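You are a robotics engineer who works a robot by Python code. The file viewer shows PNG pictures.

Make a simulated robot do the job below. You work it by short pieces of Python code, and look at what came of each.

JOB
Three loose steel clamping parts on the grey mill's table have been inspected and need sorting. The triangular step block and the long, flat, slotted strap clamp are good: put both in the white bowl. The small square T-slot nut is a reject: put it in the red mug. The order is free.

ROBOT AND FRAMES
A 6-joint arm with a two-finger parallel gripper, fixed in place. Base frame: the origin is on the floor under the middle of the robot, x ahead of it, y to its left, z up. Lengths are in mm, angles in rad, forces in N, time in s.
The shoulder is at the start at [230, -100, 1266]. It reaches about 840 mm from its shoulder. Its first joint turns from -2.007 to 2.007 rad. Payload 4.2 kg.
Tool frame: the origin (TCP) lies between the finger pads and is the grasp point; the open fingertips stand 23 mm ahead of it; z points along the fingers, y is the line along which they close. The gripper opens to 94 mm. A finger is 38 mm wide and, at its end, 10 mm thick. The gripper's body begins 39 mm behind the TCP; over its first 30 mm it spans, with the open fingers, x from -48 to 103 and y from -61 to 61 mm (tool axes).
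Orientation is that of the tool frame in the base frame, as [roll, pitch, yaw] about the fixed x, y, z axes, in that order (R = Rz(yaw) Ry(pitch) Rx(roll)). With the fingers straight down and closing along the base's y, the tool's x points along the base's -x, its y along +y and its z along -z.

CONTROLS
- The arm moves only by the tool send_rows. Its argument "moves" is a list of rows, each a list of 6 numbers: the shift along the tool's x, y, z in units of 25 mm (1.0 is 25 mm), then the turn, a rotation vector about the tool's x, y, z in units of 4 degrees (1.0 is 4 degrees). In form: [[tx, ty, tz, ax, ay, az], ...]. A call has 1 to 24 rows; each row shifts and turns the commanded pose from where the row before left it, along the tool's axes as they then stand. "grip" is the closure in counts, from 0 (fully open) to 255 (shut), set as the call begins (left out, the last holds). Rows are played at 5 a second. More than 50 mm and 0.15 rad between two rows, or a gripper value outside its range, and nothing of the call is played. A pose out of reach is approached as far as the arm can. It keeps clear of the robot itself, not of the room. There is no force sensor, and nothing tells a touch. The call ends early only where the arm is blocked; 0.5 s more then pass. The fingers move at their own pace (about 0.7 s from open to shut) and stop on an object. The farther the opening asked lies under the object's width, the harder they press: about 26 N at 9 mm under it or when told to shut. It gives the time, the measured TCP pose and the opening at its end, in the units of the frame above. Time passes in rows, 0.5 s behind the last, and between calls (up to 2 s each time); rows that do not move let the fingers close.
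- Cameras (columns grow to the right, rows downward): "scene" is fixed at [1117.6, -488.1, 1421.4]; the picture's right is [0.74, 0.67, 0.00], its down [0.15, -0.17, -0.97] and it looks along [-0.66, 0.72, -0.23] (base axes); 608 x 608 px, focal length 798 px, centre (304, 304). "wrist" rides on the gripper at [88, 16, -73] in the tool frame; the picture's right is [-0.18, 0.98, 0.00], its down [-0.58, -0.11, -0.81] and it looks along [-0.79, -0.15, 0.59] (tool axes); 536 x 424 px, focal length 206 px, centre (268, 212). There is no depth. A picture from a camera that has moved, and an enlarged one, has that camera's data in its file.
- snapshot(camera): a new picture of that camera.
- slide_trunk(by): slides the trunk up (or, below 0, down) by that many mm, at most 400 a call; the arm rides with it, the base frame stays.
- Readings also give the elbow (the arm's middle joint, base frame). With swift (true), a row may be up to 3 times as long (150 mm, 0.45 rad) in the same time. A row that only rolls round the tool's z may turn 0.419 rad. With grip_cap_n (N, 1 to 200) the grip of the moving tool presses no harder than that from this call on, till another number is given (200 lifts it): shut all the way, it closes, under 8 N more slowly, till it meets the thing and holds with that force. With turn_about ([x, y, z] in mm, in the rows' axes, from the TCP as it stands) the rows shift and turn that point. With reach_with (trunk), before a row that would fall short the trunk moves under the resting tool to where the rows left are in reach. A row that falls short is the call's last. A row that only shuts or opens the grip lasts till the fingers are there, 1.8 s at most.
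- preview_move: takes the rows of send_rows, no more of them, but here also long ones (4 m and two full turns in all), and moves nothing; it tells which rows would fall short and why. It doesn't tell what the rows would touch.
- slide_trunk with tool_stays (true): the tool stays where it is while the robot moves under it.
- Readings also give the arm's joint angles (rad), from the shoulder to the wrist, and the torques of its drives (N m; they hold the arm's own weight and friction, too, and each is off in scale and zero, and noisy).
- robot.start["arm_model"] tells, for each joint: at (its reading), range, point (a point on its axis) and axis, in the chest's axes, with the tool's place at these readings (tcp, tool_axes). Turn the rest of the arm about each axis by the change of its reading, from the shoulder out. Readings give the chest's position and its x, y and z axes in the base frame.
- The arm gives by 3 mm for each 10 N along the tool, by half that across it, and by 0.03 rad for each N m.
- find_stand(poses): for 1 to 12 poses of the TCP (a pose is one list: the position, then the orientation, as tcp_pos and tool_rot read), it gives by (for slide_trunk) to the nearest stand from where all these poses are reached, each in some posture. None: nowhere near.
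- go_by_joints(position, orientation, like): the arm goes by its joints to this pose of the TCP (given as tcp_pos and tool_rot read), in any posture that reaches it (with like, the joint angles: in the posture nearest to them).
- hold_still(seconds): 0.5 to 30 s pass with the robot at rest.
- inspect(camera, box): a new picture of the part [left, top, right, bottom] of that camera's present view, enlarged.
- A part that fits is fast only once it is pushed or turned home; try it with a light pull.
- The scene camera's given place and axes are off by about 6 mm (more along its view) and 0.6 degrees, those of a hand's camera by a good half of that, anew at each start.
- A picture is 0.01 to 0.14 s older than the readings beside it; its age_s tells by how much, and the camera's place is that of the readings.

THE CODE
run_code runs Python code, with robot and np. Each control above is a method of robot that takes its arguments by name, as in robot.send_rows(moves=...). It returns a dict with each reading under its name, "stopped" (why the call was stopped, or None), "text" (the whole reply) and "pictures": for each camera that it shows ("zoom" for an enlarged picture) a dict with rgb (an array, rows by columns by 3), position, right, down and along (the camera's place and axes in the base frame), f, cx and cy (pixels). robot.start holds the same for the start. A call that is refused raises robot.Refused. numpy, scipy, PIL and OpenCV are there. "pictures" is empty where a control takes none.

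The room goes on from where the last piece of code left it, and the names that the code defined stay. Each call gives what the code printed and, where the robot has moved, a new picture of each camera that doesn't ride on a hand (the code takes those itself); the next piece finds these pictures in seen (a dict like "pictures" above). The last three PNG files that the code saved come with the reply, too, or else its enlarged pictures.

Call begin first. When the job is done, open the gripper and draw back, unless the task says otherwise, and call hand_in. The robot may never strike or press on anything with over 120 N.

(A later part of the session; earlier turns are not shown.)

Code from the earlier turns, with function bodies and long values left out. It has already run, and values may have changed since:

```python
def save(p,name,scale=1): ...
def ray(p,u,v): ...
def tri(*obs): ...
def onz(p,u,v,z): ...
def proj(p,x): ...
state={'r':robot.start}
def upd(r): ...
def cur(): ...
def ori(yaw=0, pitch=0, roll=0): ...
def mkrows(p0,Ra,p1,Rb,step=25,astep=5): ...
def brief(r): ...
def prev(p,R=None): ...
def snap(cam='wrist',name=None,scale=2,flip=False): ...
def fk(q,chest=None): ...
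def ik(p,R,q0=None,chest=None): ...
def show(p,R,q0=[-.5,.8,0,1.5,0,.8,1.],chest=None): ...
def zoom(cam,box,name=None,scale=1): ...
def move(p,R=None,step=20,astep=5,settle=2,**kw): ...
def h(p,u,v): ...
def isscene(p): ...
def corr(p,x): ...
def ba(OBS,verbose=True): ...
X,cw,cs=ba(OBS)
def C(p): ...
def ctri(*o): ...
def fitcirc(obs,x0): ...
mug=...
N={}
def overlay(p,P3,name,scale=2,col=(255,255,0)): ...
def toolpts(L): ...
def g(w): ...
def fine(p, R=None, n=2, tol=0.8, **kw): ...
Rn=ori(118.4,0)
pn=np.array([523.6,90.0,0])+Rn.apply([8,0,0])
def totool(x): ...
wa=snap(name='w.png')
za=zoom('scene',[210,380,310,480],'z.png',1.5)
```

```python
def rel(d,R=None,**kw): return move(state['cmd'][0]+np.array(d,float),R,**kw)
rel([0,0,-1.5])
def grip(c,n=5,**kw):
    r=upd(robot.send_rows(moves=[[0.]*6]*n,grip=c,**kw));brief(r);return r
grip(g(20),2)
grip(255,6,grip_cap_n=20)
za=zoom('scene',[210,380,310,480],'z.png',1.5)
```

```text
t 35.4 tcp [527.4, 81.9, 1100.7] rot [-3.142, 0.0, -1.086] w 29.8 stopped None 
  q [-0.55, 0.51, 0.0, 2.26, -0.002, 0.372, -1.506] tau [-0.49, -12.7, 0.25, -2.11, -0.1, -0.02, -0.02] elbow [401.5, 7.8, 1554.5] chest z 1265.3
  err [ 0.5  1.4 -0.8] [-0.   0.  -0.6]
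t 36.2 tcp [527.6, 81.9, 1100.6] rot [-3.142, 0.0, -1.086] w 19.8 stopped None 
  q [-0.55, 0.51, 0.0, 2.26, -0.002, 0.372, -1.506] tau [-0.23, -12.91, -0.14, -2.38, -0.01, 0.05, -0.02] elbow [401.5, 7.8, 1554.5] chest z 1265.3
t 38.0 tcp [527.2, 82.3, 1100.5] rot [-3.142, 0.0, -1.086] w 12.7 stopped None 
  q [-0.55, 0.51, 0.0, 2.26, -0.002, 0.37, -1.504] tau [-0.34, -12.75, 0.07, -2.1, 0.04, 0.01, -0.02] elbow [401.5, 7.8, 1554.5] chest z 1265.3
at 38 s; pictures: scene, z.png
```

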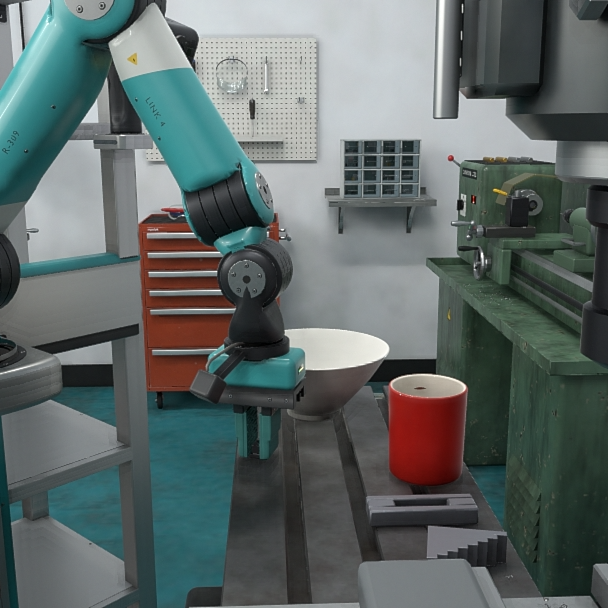

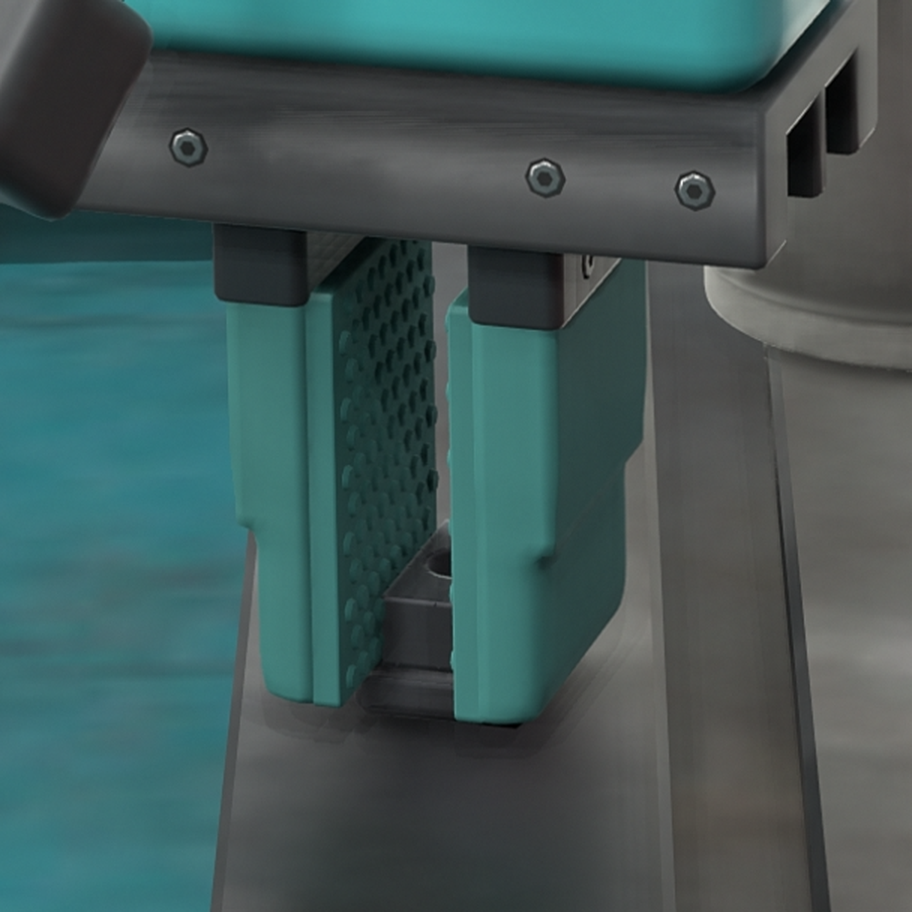

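```python
rel([3,-6,30],step=8)
rel([0,0,100],step=15)
MUG=np.array([683.3,174.6]); BOWL=np.array([473.4,233.3])
state['off']=np.array([0,-1.5,0.5])
fine([MUG[0],MUG[1],1225],Rn,step=15,n=1,tol=1.5)
wa=snap(name='w.png'); za=zoom('scene',[340,280,520,460],'z.png',1.5)
```

```text
t 39.3 tcp [528.7, 76.3, 1131.0] rot [-3.142, 0.0, -1.086] w 12.7 stopped None 
  q [-0.532, 0.424, 0.0, 2.258, -0.002, 0.459, -1.522] tau [-0.27, -11.94, 0.23, -2.92, 0.08, -0.07, -0.03] elbow [380.9, -8.5, 1568.6] chest z 1265.3
  err [-1.2  1.8 -0.5] [-0.   0.  -0.6]
t 41.2 tcp [529.9, 76.7, 1229.0] rot [-3.142, 0.0, -1.086] w 12.7 stopped None 
  q [-0.532, 0.197, 0.0, 2.166, -0.002, 0.778, -1.522] tau [-0.13, -10.36, 0.23, -4.04, -0.02, -0.02, 0.02] elbow [321.8, -46.5, 1605.6] chest z 1265.3
  err [-0.   2.2 -2.5] [-0.   0.  -0.6]
t 44.3 tcp [684.2, 175.5, 1224.1] rot [-3.142, 0.0, -1.086] w 12.7 stopped None 
  q [-0.545, 0.658, 0.0, 1.422, -0.003, 1.061, -1.51] tau [-0.39, -18.85, 0.19, -5.16, 0.03, -0.02, -0.03] elbow [437.5, 25.5, 1521.6] chest z 1265.3
  err [ 0.9  2.4 -1.4] [-0.   0.  -0.6]
t 45.0 tcp [683.2, 174.3, 1224.7] rot [-3.142, 0.0, -1.086] w 12.7 stopped None 
  q [-0.545, 0.654, 0.0, 1.429, -0.003, 1.059, -1.51] tau [-0.19, -18.36, 0.08, -5.64, -0.02, 0.13, -0.02] elbow [439.3, 26.3, 1519.8] chest z 1265.3
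  err [ 0.5  1.8 -1.4] [-0.   0.  -0.6]
at 45 s; pictures: scene, w.png, z.png
```

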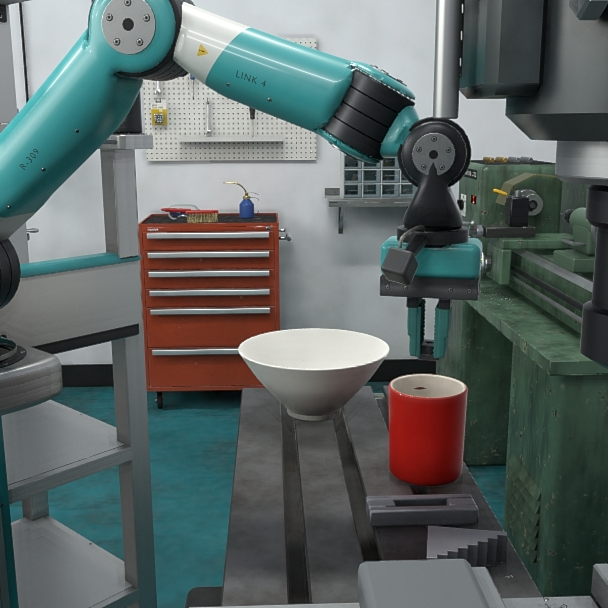

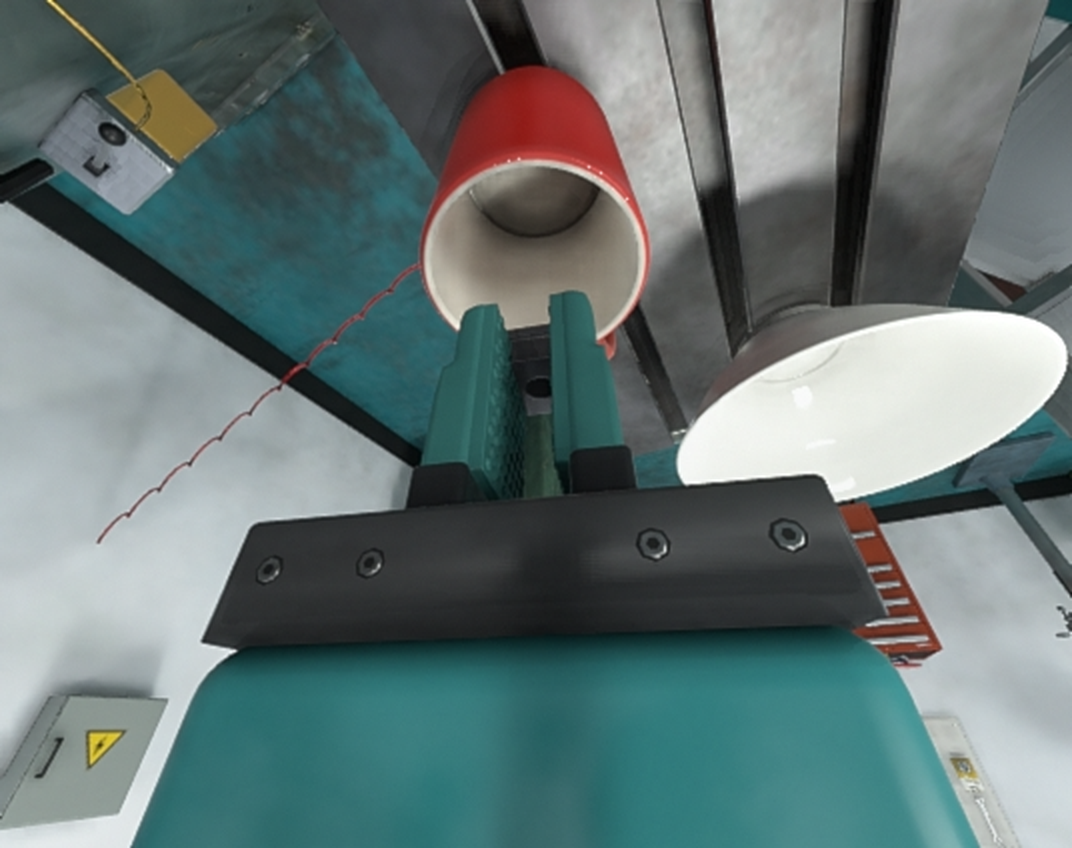

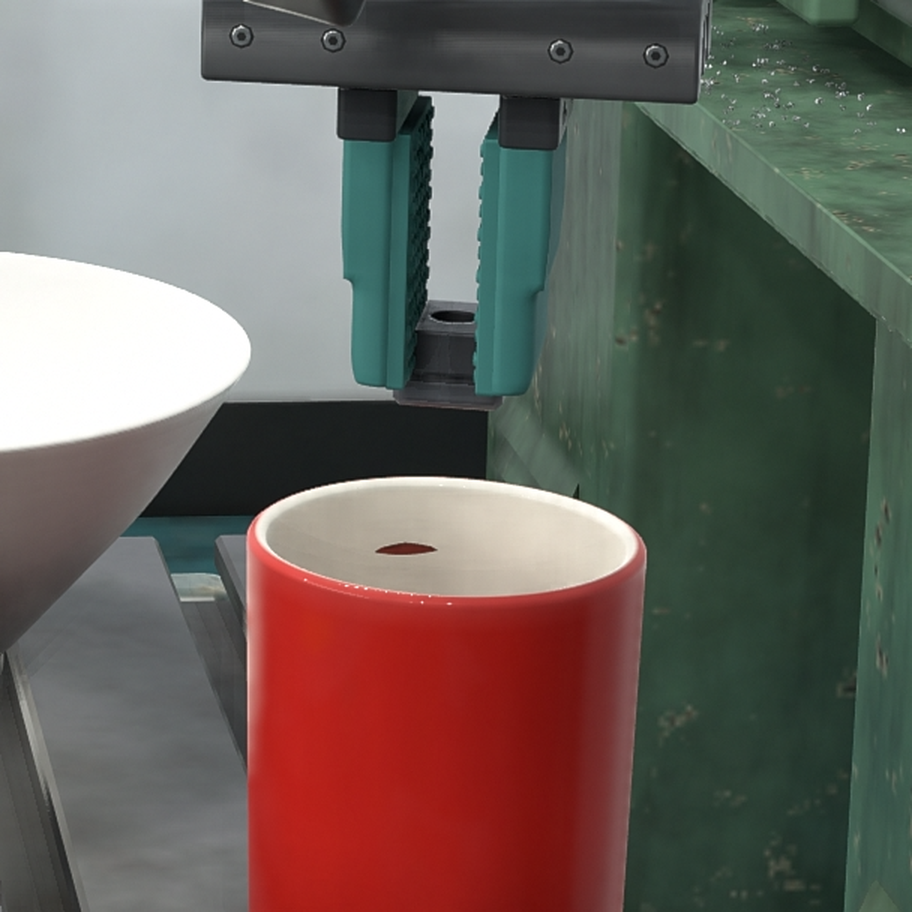

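```python
rim=[h(wa,*a) for a in [(424,258),(646,262),(532,160),(462,185),(610,188),(445,320),(620,322)]]
print(fitcirc(rim+mug,[683,174,1169,39]))
inner=[h(wa,*a) for a in [(436,255),(636,260),(532,167),(468,192),(603,194),(455,315),(615,318)]]
print(np.array([np.linalg.norm(onz(C(wa),u,v,1169)[:2]-MUG) for _,u,v in inner]))
rel([0,0,-45],step=10)
za=zoom('scene',[360,320,500,460],'z.png',1.5); wa=snap(name='w.png')
```

```text
(array([ 683.7,  174.6, 1168.6,   38.9]), array([-0.1, -0.5,  0.5,  0.4, -0.2, -0.1, -1.3, -0.3, -0.4,  0.5,  0.5,
       -0.1,  1.2,  0.1, -0.1,  0.5, -0.9,  0.3, -0.9, -0.6,  1.5,  0. ,
        0.7, -0.1]))
[35.4 34.6 37.9 37.3 36.2 34.  33.8]
t 46.5 tcp [682.3, 174.1, 1178.7] rot [-3.142, 0.0, -1.086] w 12.7 stopped None 
  q [-0.545, 0.71, 0.0, 1.482, -0.003, 0.949, -1.51] tau [0.43, -18.92, -0.29, -5.17, -0.06, 0.08, -0.03] elbow [447.2, 31.0, 1507.7] chest z 1265.3
  err [-0.4  1.6 -2.4] [-0.   0.  -0.6]
at 47 s; pictures: scene, z.png, w.png
```

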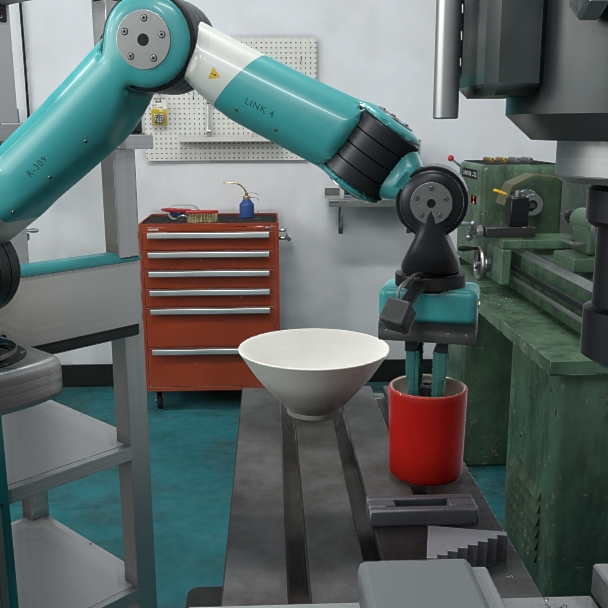

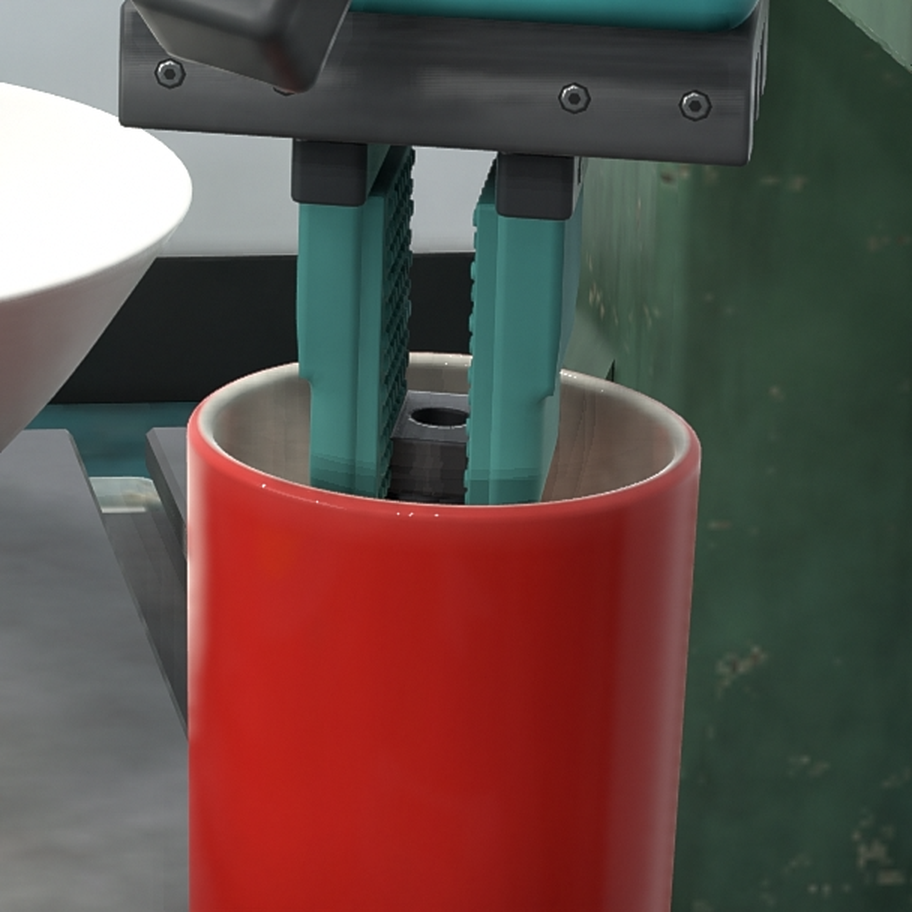

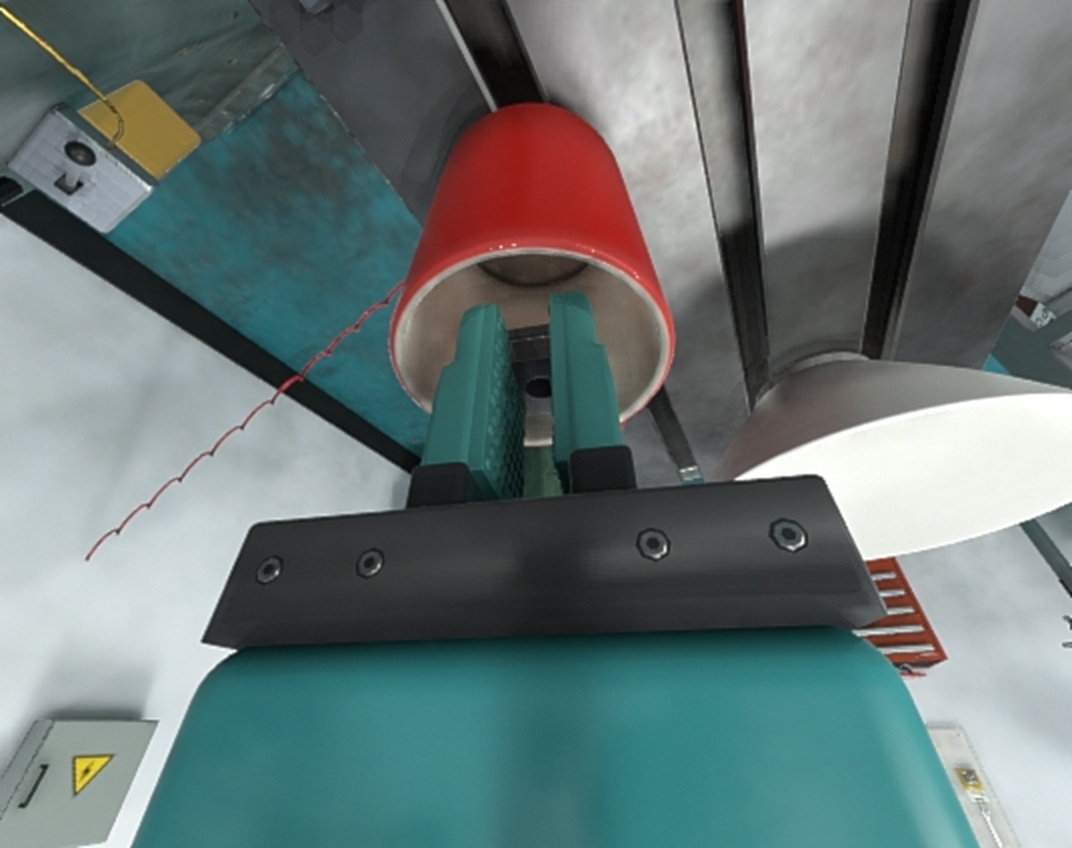

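```python
rel([1.2,0.6,-30],step=8)
rel([0,0,-13],step=5)
za=zoom('scene',[360,320,500,460],'z.png',1.5); wa=snap(name='w.png')
```

```text
t 48.0 tcp [683.3, 175.1, 1148.4] rot [-3.142, 0.0, -1.086] w 12.7 stopped None 
  q [-0.543, 0.757, 0.0, 1.501, -0.003, 0.883, -1.511] tau [0.09, -19.44, 0.33, -4.5, -0.05, -0.07, -0.06] elbow [459.0, 35.9, 1492.1] chest z 1265.3
  err [-0.6  2.  -2.7] [-0.   0.  -0.6]
t 49.0 tcp [684.7, 173.2, 1137.1] rot [-3.142, 0.0, -1.086] w 12.7 stopped None 
  q [-0.541, 0.782, 0.0, 1.501, -0.002, 0.86, -1.513] tau [-0.11, -19.64, 0.22, -4.61, 0.03, 0.03, -0.04] elbow [459.8, 37.1, 1490.3] chest z 1265.3
  err [ 0.8  0.1 -1. ] [-0.   0.  -0.6]
at 49 s; pictures: scene, z.png, w.png
```

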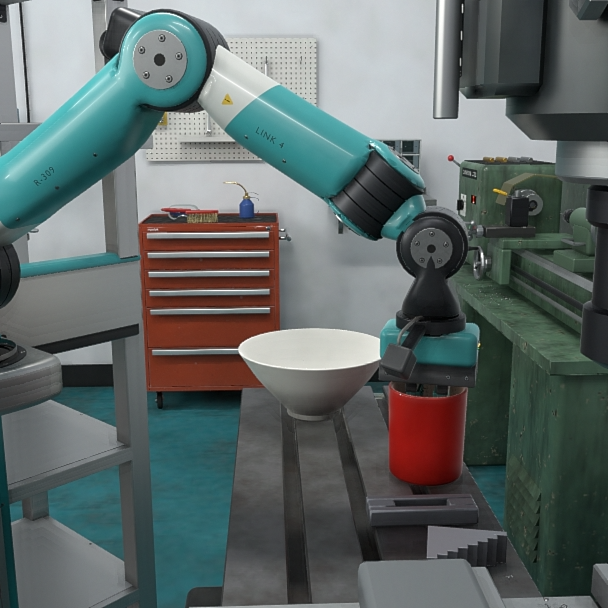

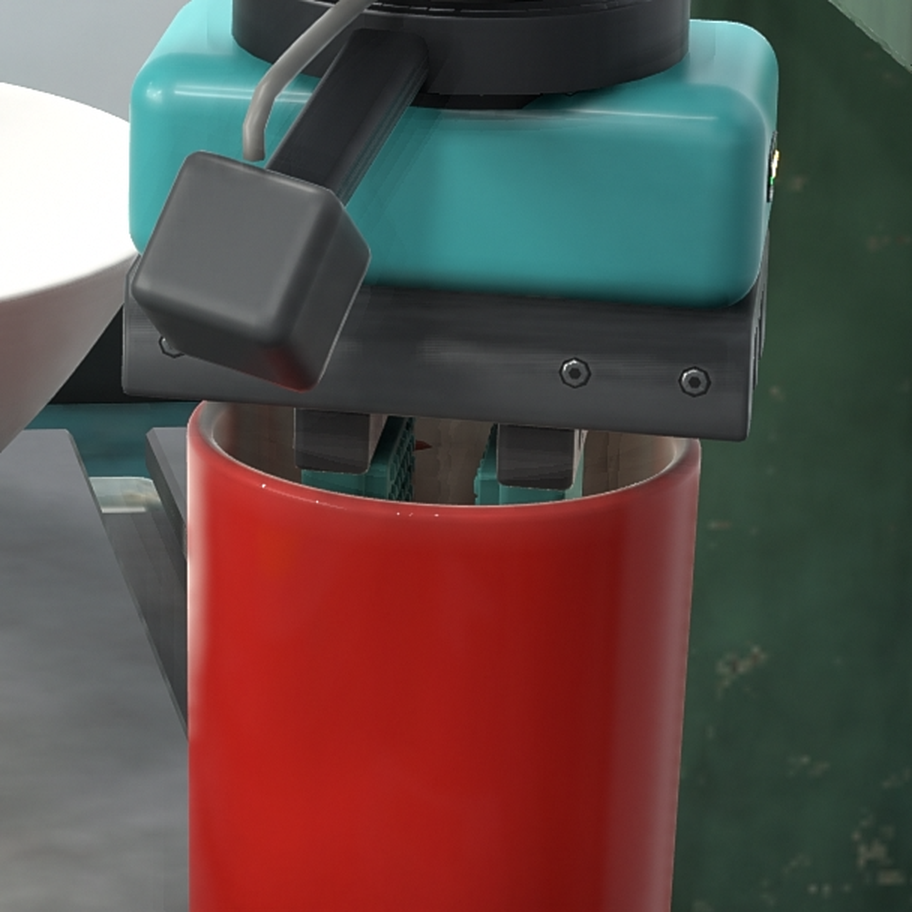

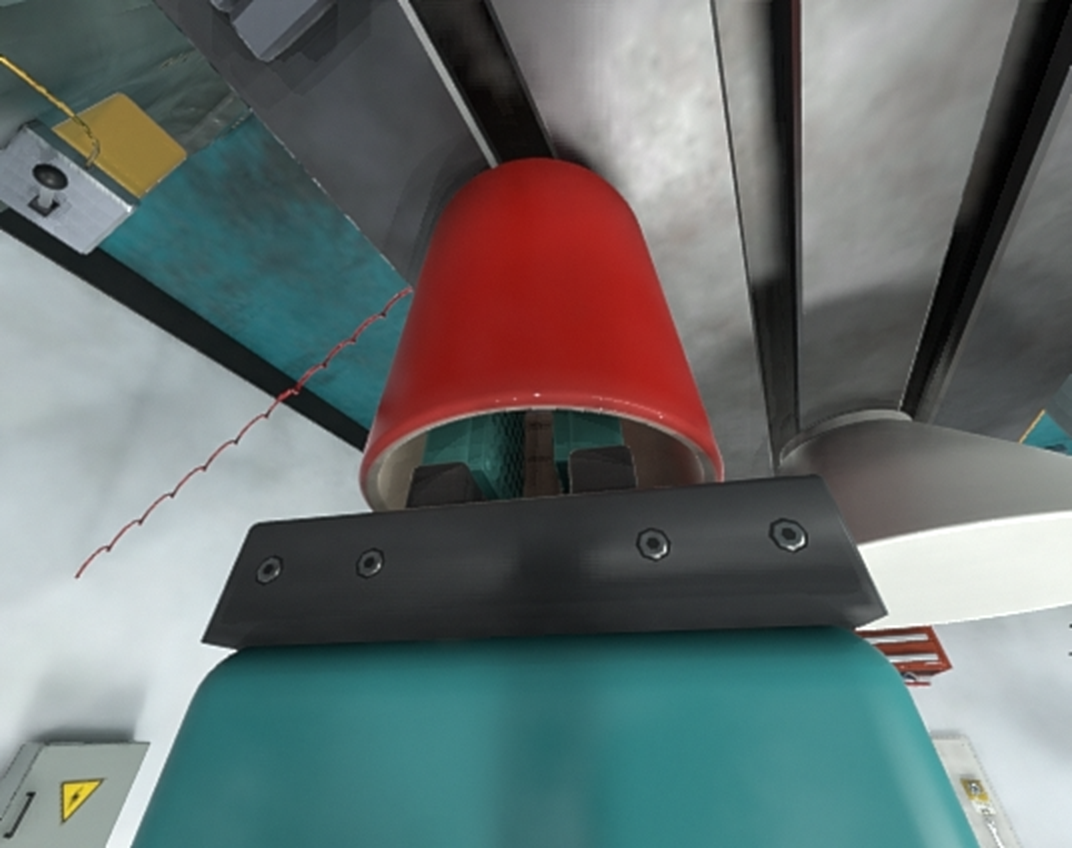

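```python
rel([-0.5,0.5,-4],step=4)
grip(g(18),5)
rel([0,0,45],step=8)
rel([0,0,55],step=12)
move([705,150,1240],ori(100,0),step=12)
move([665,210,1240],ori(110,0),step=15)
wa=snap(name='w.png'); za=zoom('wrist',[190,0,350,126],'z.png',1.5)
```

```text
t 49.9 tcp [683.9, 175.4, 1134.2] rot [-3.142, 0.0, -1.086] w 12.7 stopped None 
  q [-0.543, 0.785, 0.0, 1.508, -0.002, 0.848, -1.511] tau [0.08, -19.46, 0.26, -4.54, 0.02, 0.11, -0.04] elbow [464.3, 39.9, 1486.1] chest z 1265.3
  err [0.5 1.8 0.1] [-0.   0.  -0.6]
t 51.3 tcp [683.7, 175.7, 1134.1] rot [-3.142, 0.0, -1.086] w 17.6 stopped None 
  q [-0.543, 0.785, 0.0, 1.508, -0.003, 0.848, -1.511] tau [0.27, -18.94, 0.3, -4.61, -0.01, 0.03, -0.05] elbow [464.3, 39.9, 1486.1] chest z 1265.3
t 53.0 tcp [683.9, 176.0, 1178.5] rot [-3.142, 0.0, -1.086] w 17.6 stopped None 
  q [-0.546, 0.716, 0.0, 1.477, -0.003, 0.949, -1.508] tau [0.24, -18.15, 0.13, -5.29, -0.06, 0.0, -0.08] elbow [447.6, 32.7, 1505.8] chest z 1265.3
  err [ 0.5  2.4 -0.6] [-0.   0.  -0.6]
t 54.5 tcp [683.0, 175.4, 1235.0] rot [-3.142, 0.0, -1.086] w 17.6 stopped None 
  q [-0.543, 0.642, 0.0, 1.414, -0.003, 1.086, -1.51] tau [-0.01, -17.61, 0.29, -5.17, -0.05, 0.07, 0.01] elbow [433.7, 23.1, 1522.3] chest z 1265.3
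  err [-0.4  1.8  0.9] [-0.   0.  -0.6]
t 55.9 tcp [704.0, 151.2, 1237.9] rot [3.141, -0.003, -1.402] w 17.6 stopped None 
  q [-0.487, 0.66, 0.0, 1.37, 0.003, 1.114, -1.255] tau [-0.23, -18.05, 0.12, -5.45, -0.08, 0.07, 0.0] elbow [443.6, 12.5, 1521.1] chest z 1265.3
  err [-1.   1.2 -2.1] [-0.2  0.  -0.3]
t 57.4 tcp [666.9, 210.0, 1236.7] rot [3.141, -0.003, -1.232] w 17.6 stopped None 
  q [-0.621, 0.653, 0.0, 1.386, 0.01, 1.103, -1.297] tau [0.51, -18.89, 0.35, -5.41, -0.07, 0.02, 0.05] elbow [426.1, 42.5, 1522.2] chest z 1265.3
  err [ 1.9  0.  -3.3] [-0.2 -0.  -0.6]
at 57 s; pictures: scene, w.png, z.png
```

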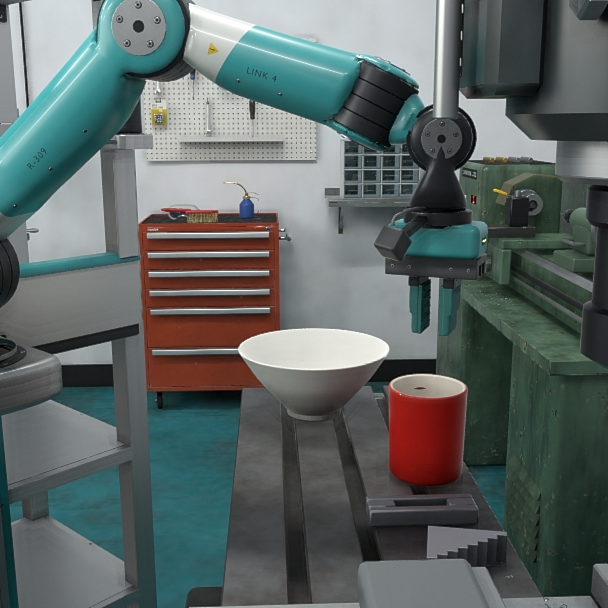

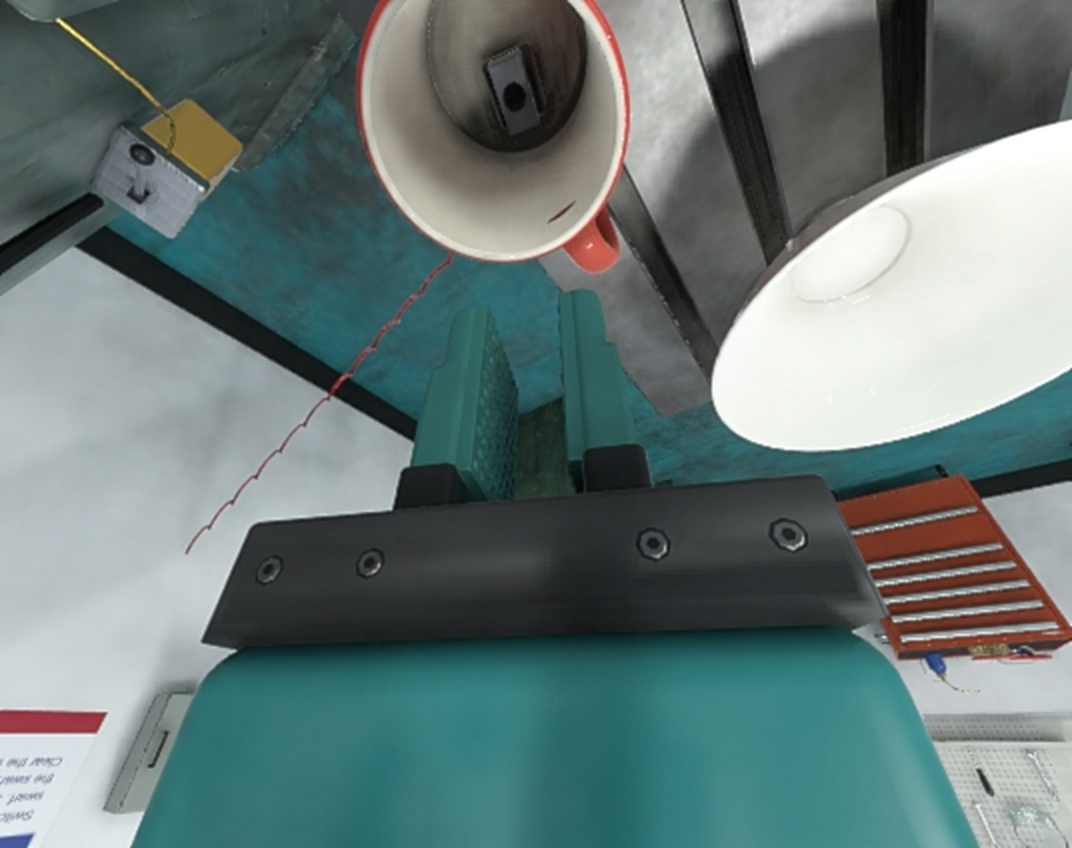

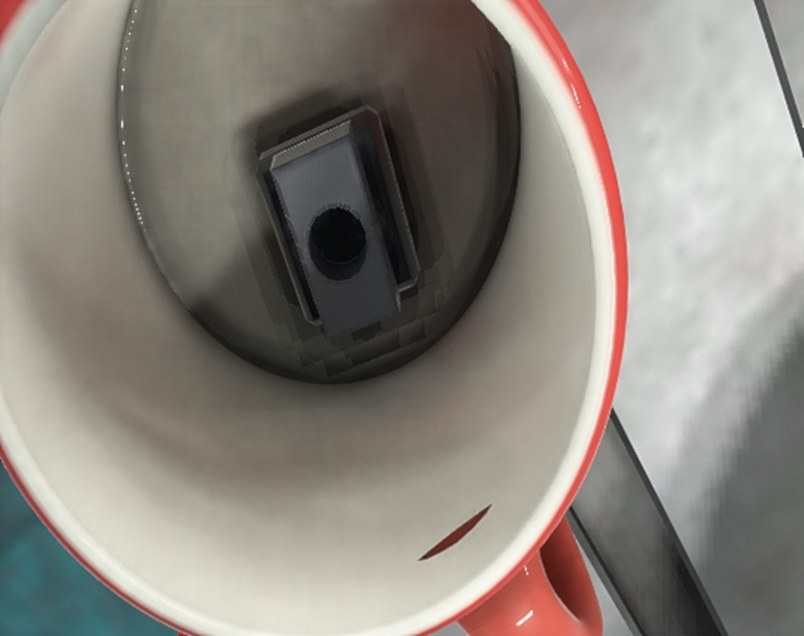

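```python
zb=zoom('scene',[230,290,400,460],'zb.png',2)
A=X['A_top'][:2];B=X['B_top'][:2];Cc=X['C_top'][:2]
es=(B-A)/np.linalg.norm(B-A); en=np.array([es[1],-es[0]])
print(np.degrees(np.arctan2(es[1],es[0])),(Cc-A)@en,(Cc-A)@es,np.linalg.norm(B-A))
yb=np.degrees(np.arctan2(es[1],es[0])); Rb=ori(yb,0)
pb=A+17*es+26*en; print(pb)
move([720,80,1225],ori(60,0),astep=6,grip=g(72),grip_cap_n=200)
move([pb[0],pb[1],1190],Rb,astep=6,step=15)
state['off']=np.array([0,-1.,1.])
fine([pb[0],pb[1],1150],Rb,step=10,n=1,tol=1.5)
wa=snap(name='w.png'); za=zoom('scene',[380,430,560,608],'z.png',1.5)
```

```text
32.78046308653883 52.01215157436054 0.014690834423370379 64.87743539987433
[805.2  27.8]
t 59.7 tcp [720.6, 83.9, 1223.7] rot [-3.136, 0.0, -2.105] w 72.3 stopped None 
  q [-0.361, 0.635, 0.0, 1.466, 0.009, 1.038, -0.684] tau [-0.71, -18.6, 0.33, -4.59, 0.07, 0.04, -0.05] elbow [449.5, -16.3, 1525.3] chest z 1265.3
  err [ 0.6  3.9 -1.3] [-0.2 -0.3 -0.6]
t 61.9 tcp [805.8, 27.5, 1191.1] rot [3.141, 0.0, -2.581] w 72.3 stopped None 
  q [-0.216, 0.874, 0.0, 1.124, -0.005, 1.145, -0.34] tau [-0.34, -21.75, 0.17, -4.85, 0.04, -0.04, -0.04] elbow [513.9, -36.7, 1463.7] chest z 1265.3
  err [ 0.6 -0.3  1.1] [ 0.   0.  -0.7]
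t 63.1 tcp [804.3, 24.0, 1151.1] rot [3.141, 0.002, -2.579] w 72.3 stopped None 
  q [-0.213, 0.918, 0.0, 1.171, -0.003, 1.052, -0.349] tau [0.04, -21.71, -0.12, -4.85, -0.08, 0.0, -0.05] elbow [522.2, -36.5, 1453.3] chest z 1265.3
  err [-0.9 -2.8  0.1] [ 0.1 -0.1 -0.5]
t 63.8 tcp [804.2, 28.7, 1149.3] rot [3.141, 0.002, -2.579] w 72.3 stopped None 
  q [-0.218, 0.922, 0.0, 1.166, -0.003, 1.052, -0.342] tau [0.01, -21.5, 0.28, -4.94, -0.03, 0.02, -0.07] elbow [523.1, -36.0, 1448.3] chest z 1265.3
  err [-1.7 -0.7 -0.9] [ 0.1 -0.1 -0.5]
at 64 s; pictures: scene, zb.png, w.png, z.png
```

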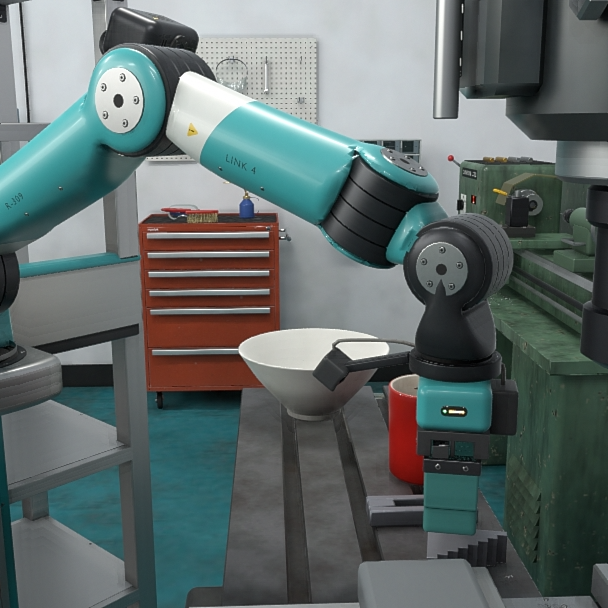

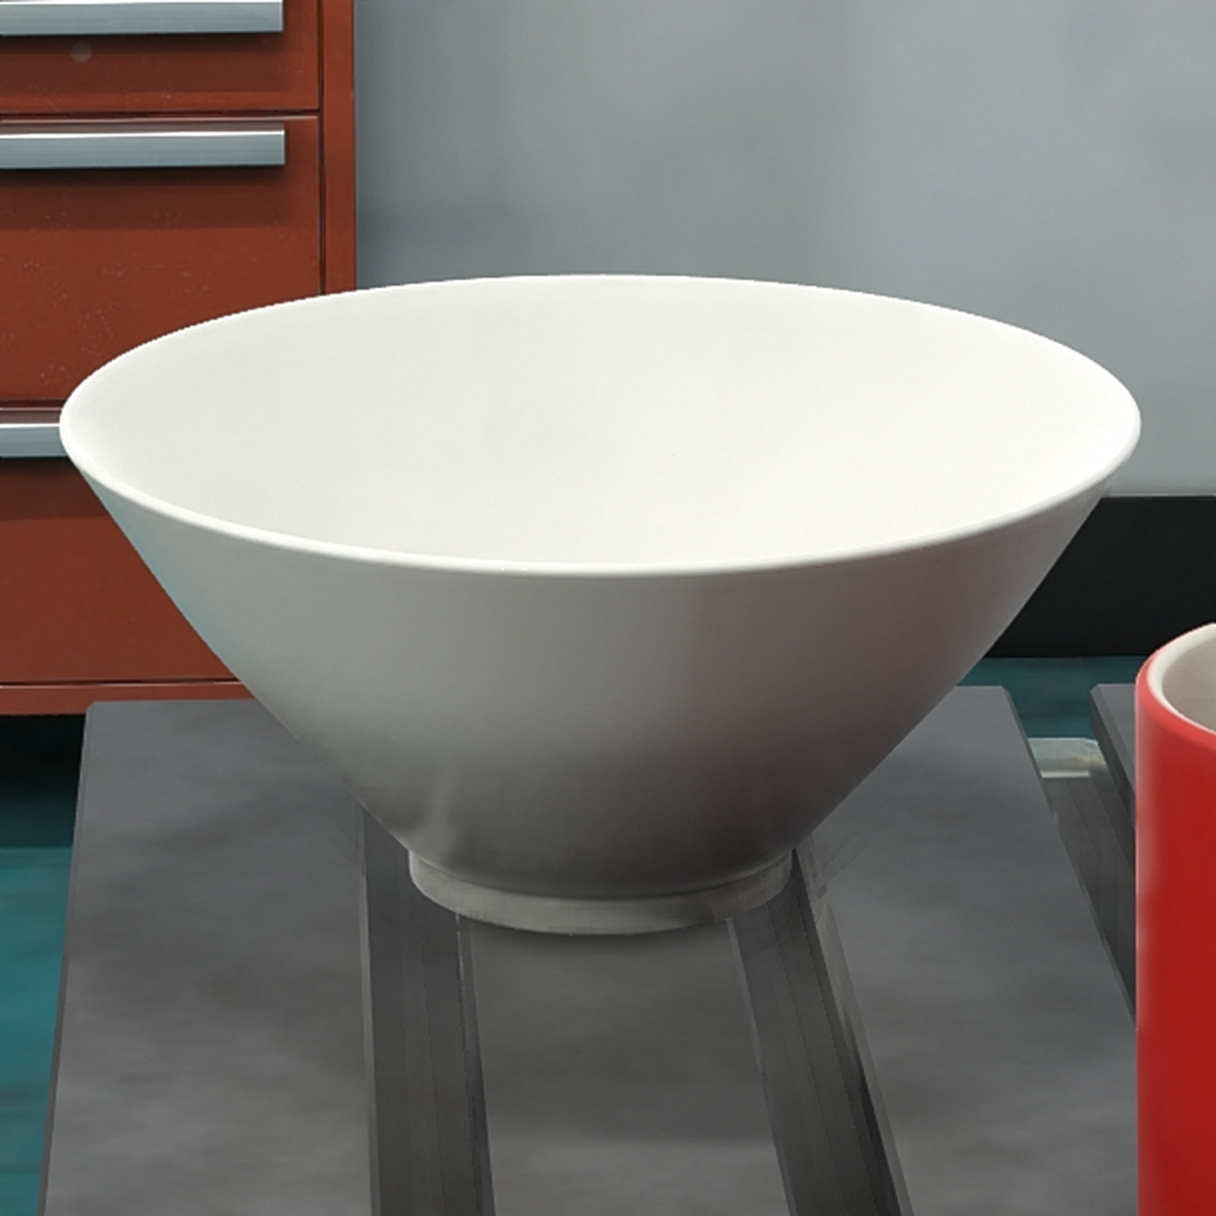

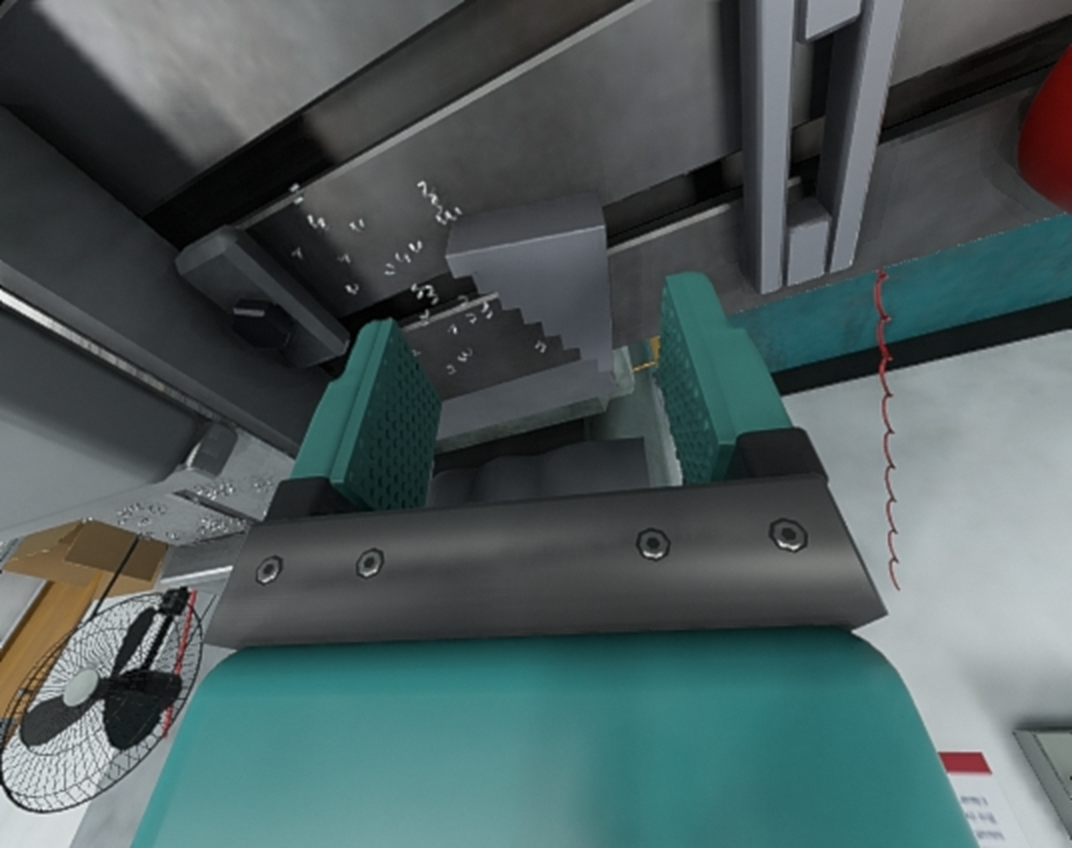

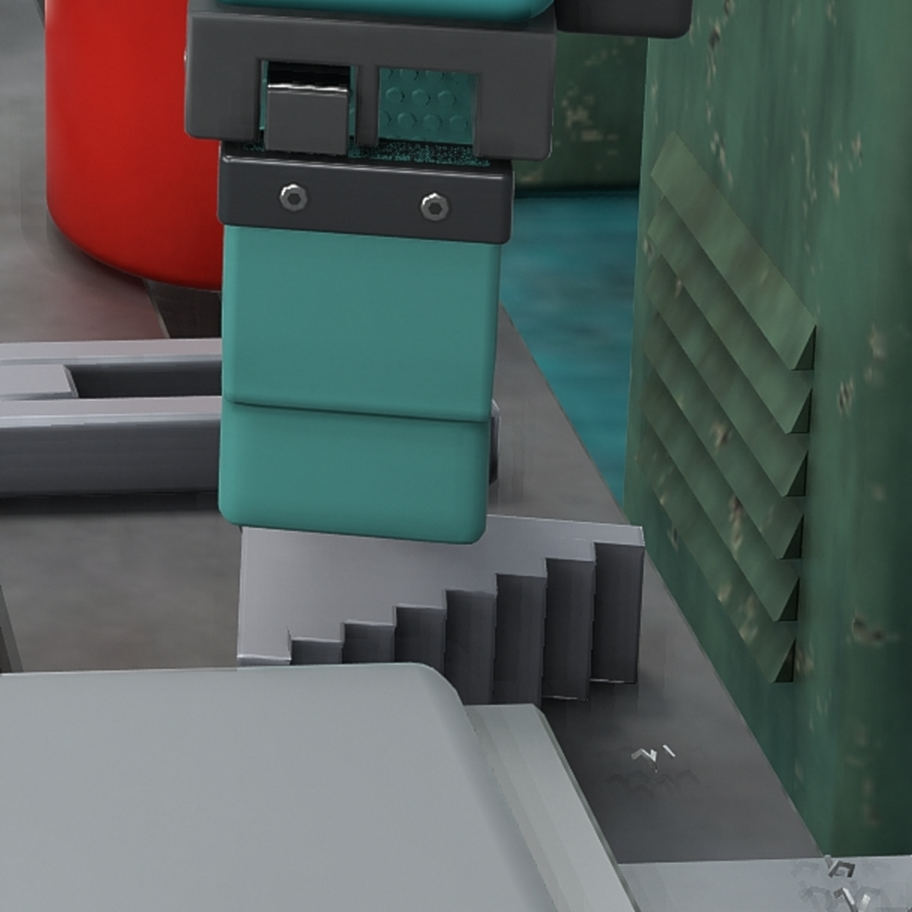

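```python
for n,uv in dict(A=(605,226),B=(612,370),C=(446,257)).items():
    x=onz(C(wa),uv[0]/2,uv[1]/2,1096.4);print(n,x,totool(x))
# bowl outer profile from silhouette rays
sil=[(85,475),(130,545),(180,615),(245,687),(300,743),(360,800),(408,848),(1115,470),(1060,560),(1000,638),(950,695),(880,765),(820,822)]
zz=np.arange(1078,1160,5.)
for z in zz:
    d=[np.linalg.norm(onz(C(zb),u/2,v/2,z)[:2]-BOWL) for u,v in sil]
    print(z,round(min(d[:7]),1),round(min(d[7:]),1),end=' | ')
print()
Rb=ori(yb+0.5,0)
fine([pb[0],pb[1],1120],Rb,step=8,n=1,tol=2)
fine([pb[0],pb[1],1100],Rb,step=6,n=1,tol=2)
wa=snap(name='w.png'); za=zoom('scene',[380,430,560,608],'z.png',1.5)
```

```text
A [ 776.4   39.6 1096.4] [17.8 24.1 52.9]
B [ 831.8   74.3 1096.4] [-47.6  23.8  53. ]
C [ 804.7   -4.1 1096.4] [ 17.2 -28.   52.8]
1078.0 36.0 39.9 | 1083.0 40.1 38.1 | 1088.0 44.8 41.4 | 1093.0 49.0 48.6 | 1098.0 55.1 50.4 | 1103.0 58.1 56.1 | 1108.0 64.4 60.8 | 1113.0 66.9 63.4 | 1118.0 72.3 69.4 | 1123.0 76.3 71.1 | 1128.0 79.2 76.1 | 1133.0 84.9 79.6 | 1138.0 85.7 81.3 | 1143.0 89.5 86.2 | 1148.0 92.6 89.0 | 1153.0 94.5 89.4 | 1158.0 99.5 93.1 | 
t 65.1 tcp [806.4, 31.2, 1119.4] rot [3.139, 0.0, -2.57] w 72.3 stopped None 
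  q [-0.222, 0.976, 0.0, 1.164, -0.003, 1.002, -0.347] tau [0.36, -20.83, 0.4, -4.63, -0.04, -0.06, -0.07] elbow [531.1, -33.0, 1432.2] chest z 1265.3
  err [ 0.5  1.8 -0.8] [ 0.1  0.1 -0.5]
t 65.9 tcp [805.3, 26.1, 1119.9] rot [3.139, 0.0, -2.57] w 72.3 stopped None 
  q [-0.218, 0.969, 0.0, 1.178, -0.003, 0.997, -0.353] tau [-0.09, -22.17, -0.02, -4.84, -0.01, -0.02, -0.04] elbow [531.5, -31.1, 1433.0] chest z 1265.3
  err [ 0.3 -0.9 -0.8] [ 0.1  0.1 -0.5]
t 67.2 tcp [805.3, 29.0, 1097.9] rot [3.139, 0.0, -2.57] w 72.3 stopped None 
  q [-0.22, 1.004, 0.0, 1.18, -0.003, 0.96, -0.351] tau [-0.03, -21.34, 0.02, -4.36, -0.09, -0.05, -0.07] elbow [539.0, -32.4, 1421.6] chest z 1265.3
  err [ 0.3  2.  -2.8] [ 0.1  0.1 -0.5]
t 67.9 tcp [804.7, 28.7, 1101.4] rot [3.139, 0.0, -2.57] w 72.3 stopped None 
  q [-0.218, 0.998, 0.0, 1.18, -0.003, 0.963, -0.351] tau [0.0, -21.67, 0.15, -4.69, 0.02, 0.07, -0.11] elbow [535.7, -32.7, 1424.2] chest z 1265.3
  err [-0.3  2.5 -0.7] [ 0.1  0.1 -0.5]
at 68 s; pictures: scene, w.png, z.png
```

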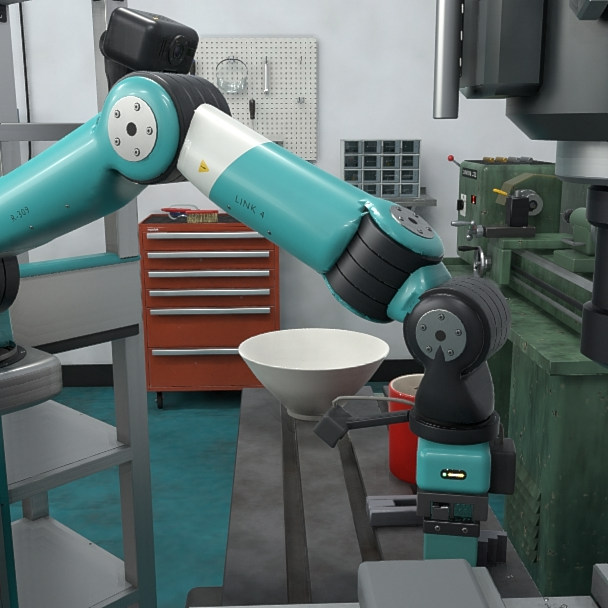

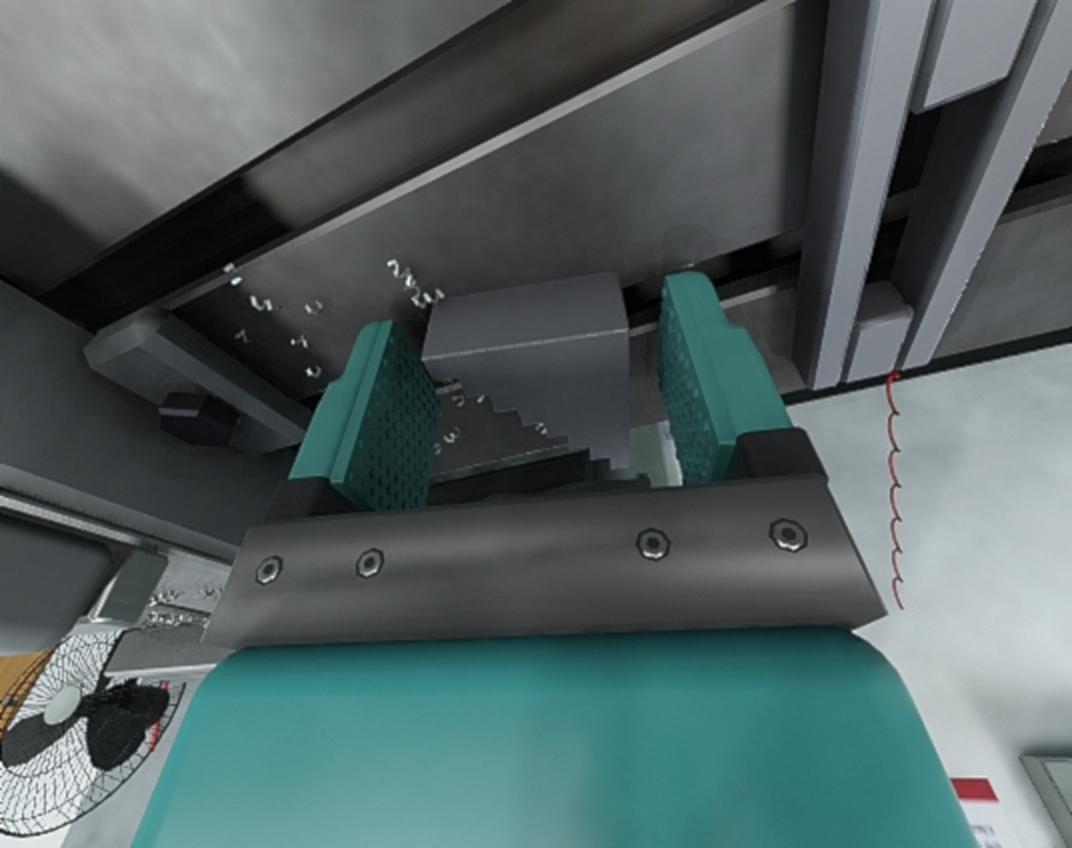

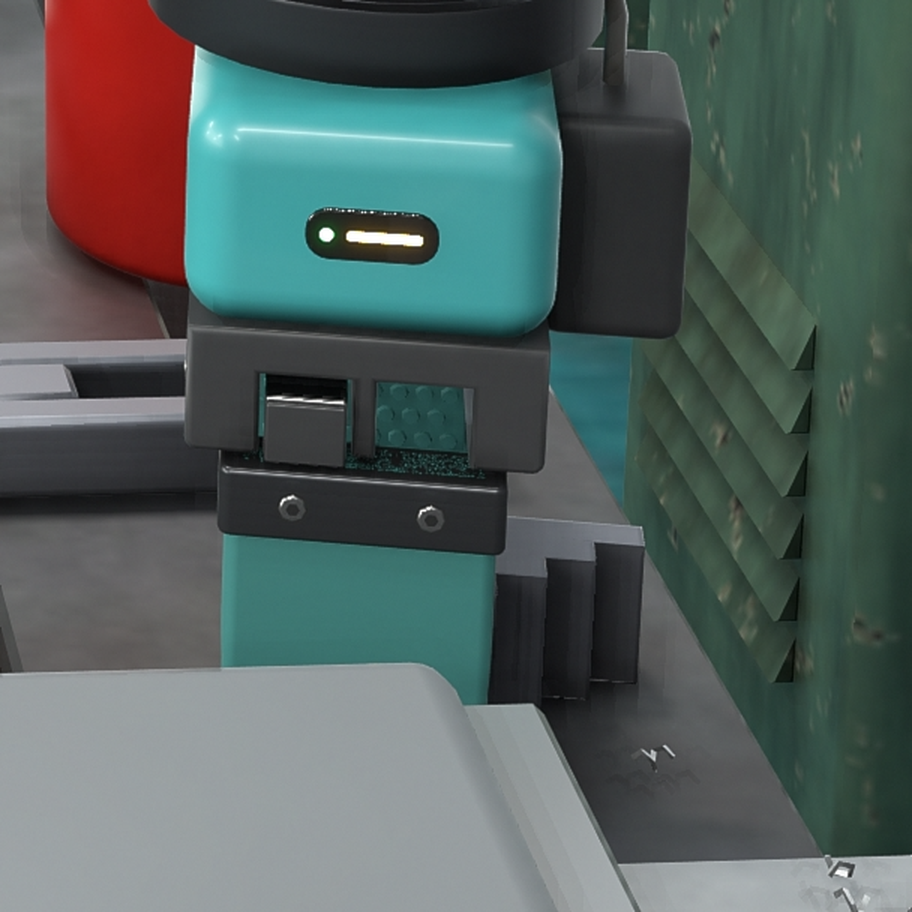

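```python
rel([0,-0.5,-1.5])
grip(g(57),3)
grip(255,6)
wg0=zoom('wrist',[180,120,360,262],'g0.png',1.5); pg0=cur()
rel([0,0,15],step=4)
upd(robot.hold_still(seconds=1))
wg1=zoom('wrist',[180,120,360,262],'g1.png',1.5); brief(state['r'])
```

```text
t 68.8 tcp [804.8, 26.7, 1099.7] rot [3.139, 0.0, -2.57] w 72.3 stopped None 
  q [-0.216, 0.998, 0.0, 1.183, -0.003, 0.96, -0.353] tau [0.04, -21.51, 0.1, -4.88, 0.06, -0.04, -0.03] elbow [535.7, -32.7, 1424.2] chest z 1265.3
  err [-0.2  1.  -0.9] [ 0.1  0.1 -0.5]
t 69.8 tcp [804.9, 26.6, 1099.5] rot [3.139, 0.0, -2.57] w 57.0 stopped None 
  q [-0.216, 0.998, 0.0, 1.183, -0.003, 0.96, -0.353] tau [-0.45, -22.06, 0.35, -5.19, -0.04, 0.09, -0.04] elbow [537.6, -27.6, 1426.0] chest z 1265.3
t 71.4 tcp [805.0, 26.5, 1099.6] rot [3.139, 0.0, -2.57] w 51.7 stopped None 
  q [-0.216, 0.998, 0.0, 1.183, -0.003, 0.96, -0.354] tau [-0.71, -21.71, 0.2, -5.1, 0.22, 0.18, -0.04] elbow [537.6, -27.6, 1426.0] chest z 1265.3
t 72.9 tcp [805.8, 26.5, 1114.6] rot [3.139, 0.0, -2.57] w 52.1 stopped None 
  q [-0.216, 0.976, 0.0, 1.18, -0.003, 0.986, -0.354] tau [0.13, -21.65, 0.07, -5.29, -0.12, -0.01, 0.05] elbow [530.6, -33.5, 1436.1] chest z 1265.3
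  err [ 0.8  0.8 -1. ] [ 0.1  0.1 -0.5]
t 74.0 tcp [805.7, 26.5, 1114.5] rot [3.139, 0.002, -2.568] w 51.6 stopped None 
  q [-0.216, 0.976, 0.0, 1.18, -0.003, 0.986, -0.354] tau [-0.55, -21.19, 0.15, -5.04, 0.16, 0.23, -0.12] elbow [530.6, -33.5, 1436.1] chest z 1265.3
at 74 s; pictures: scene, g0.png, g1.png
```

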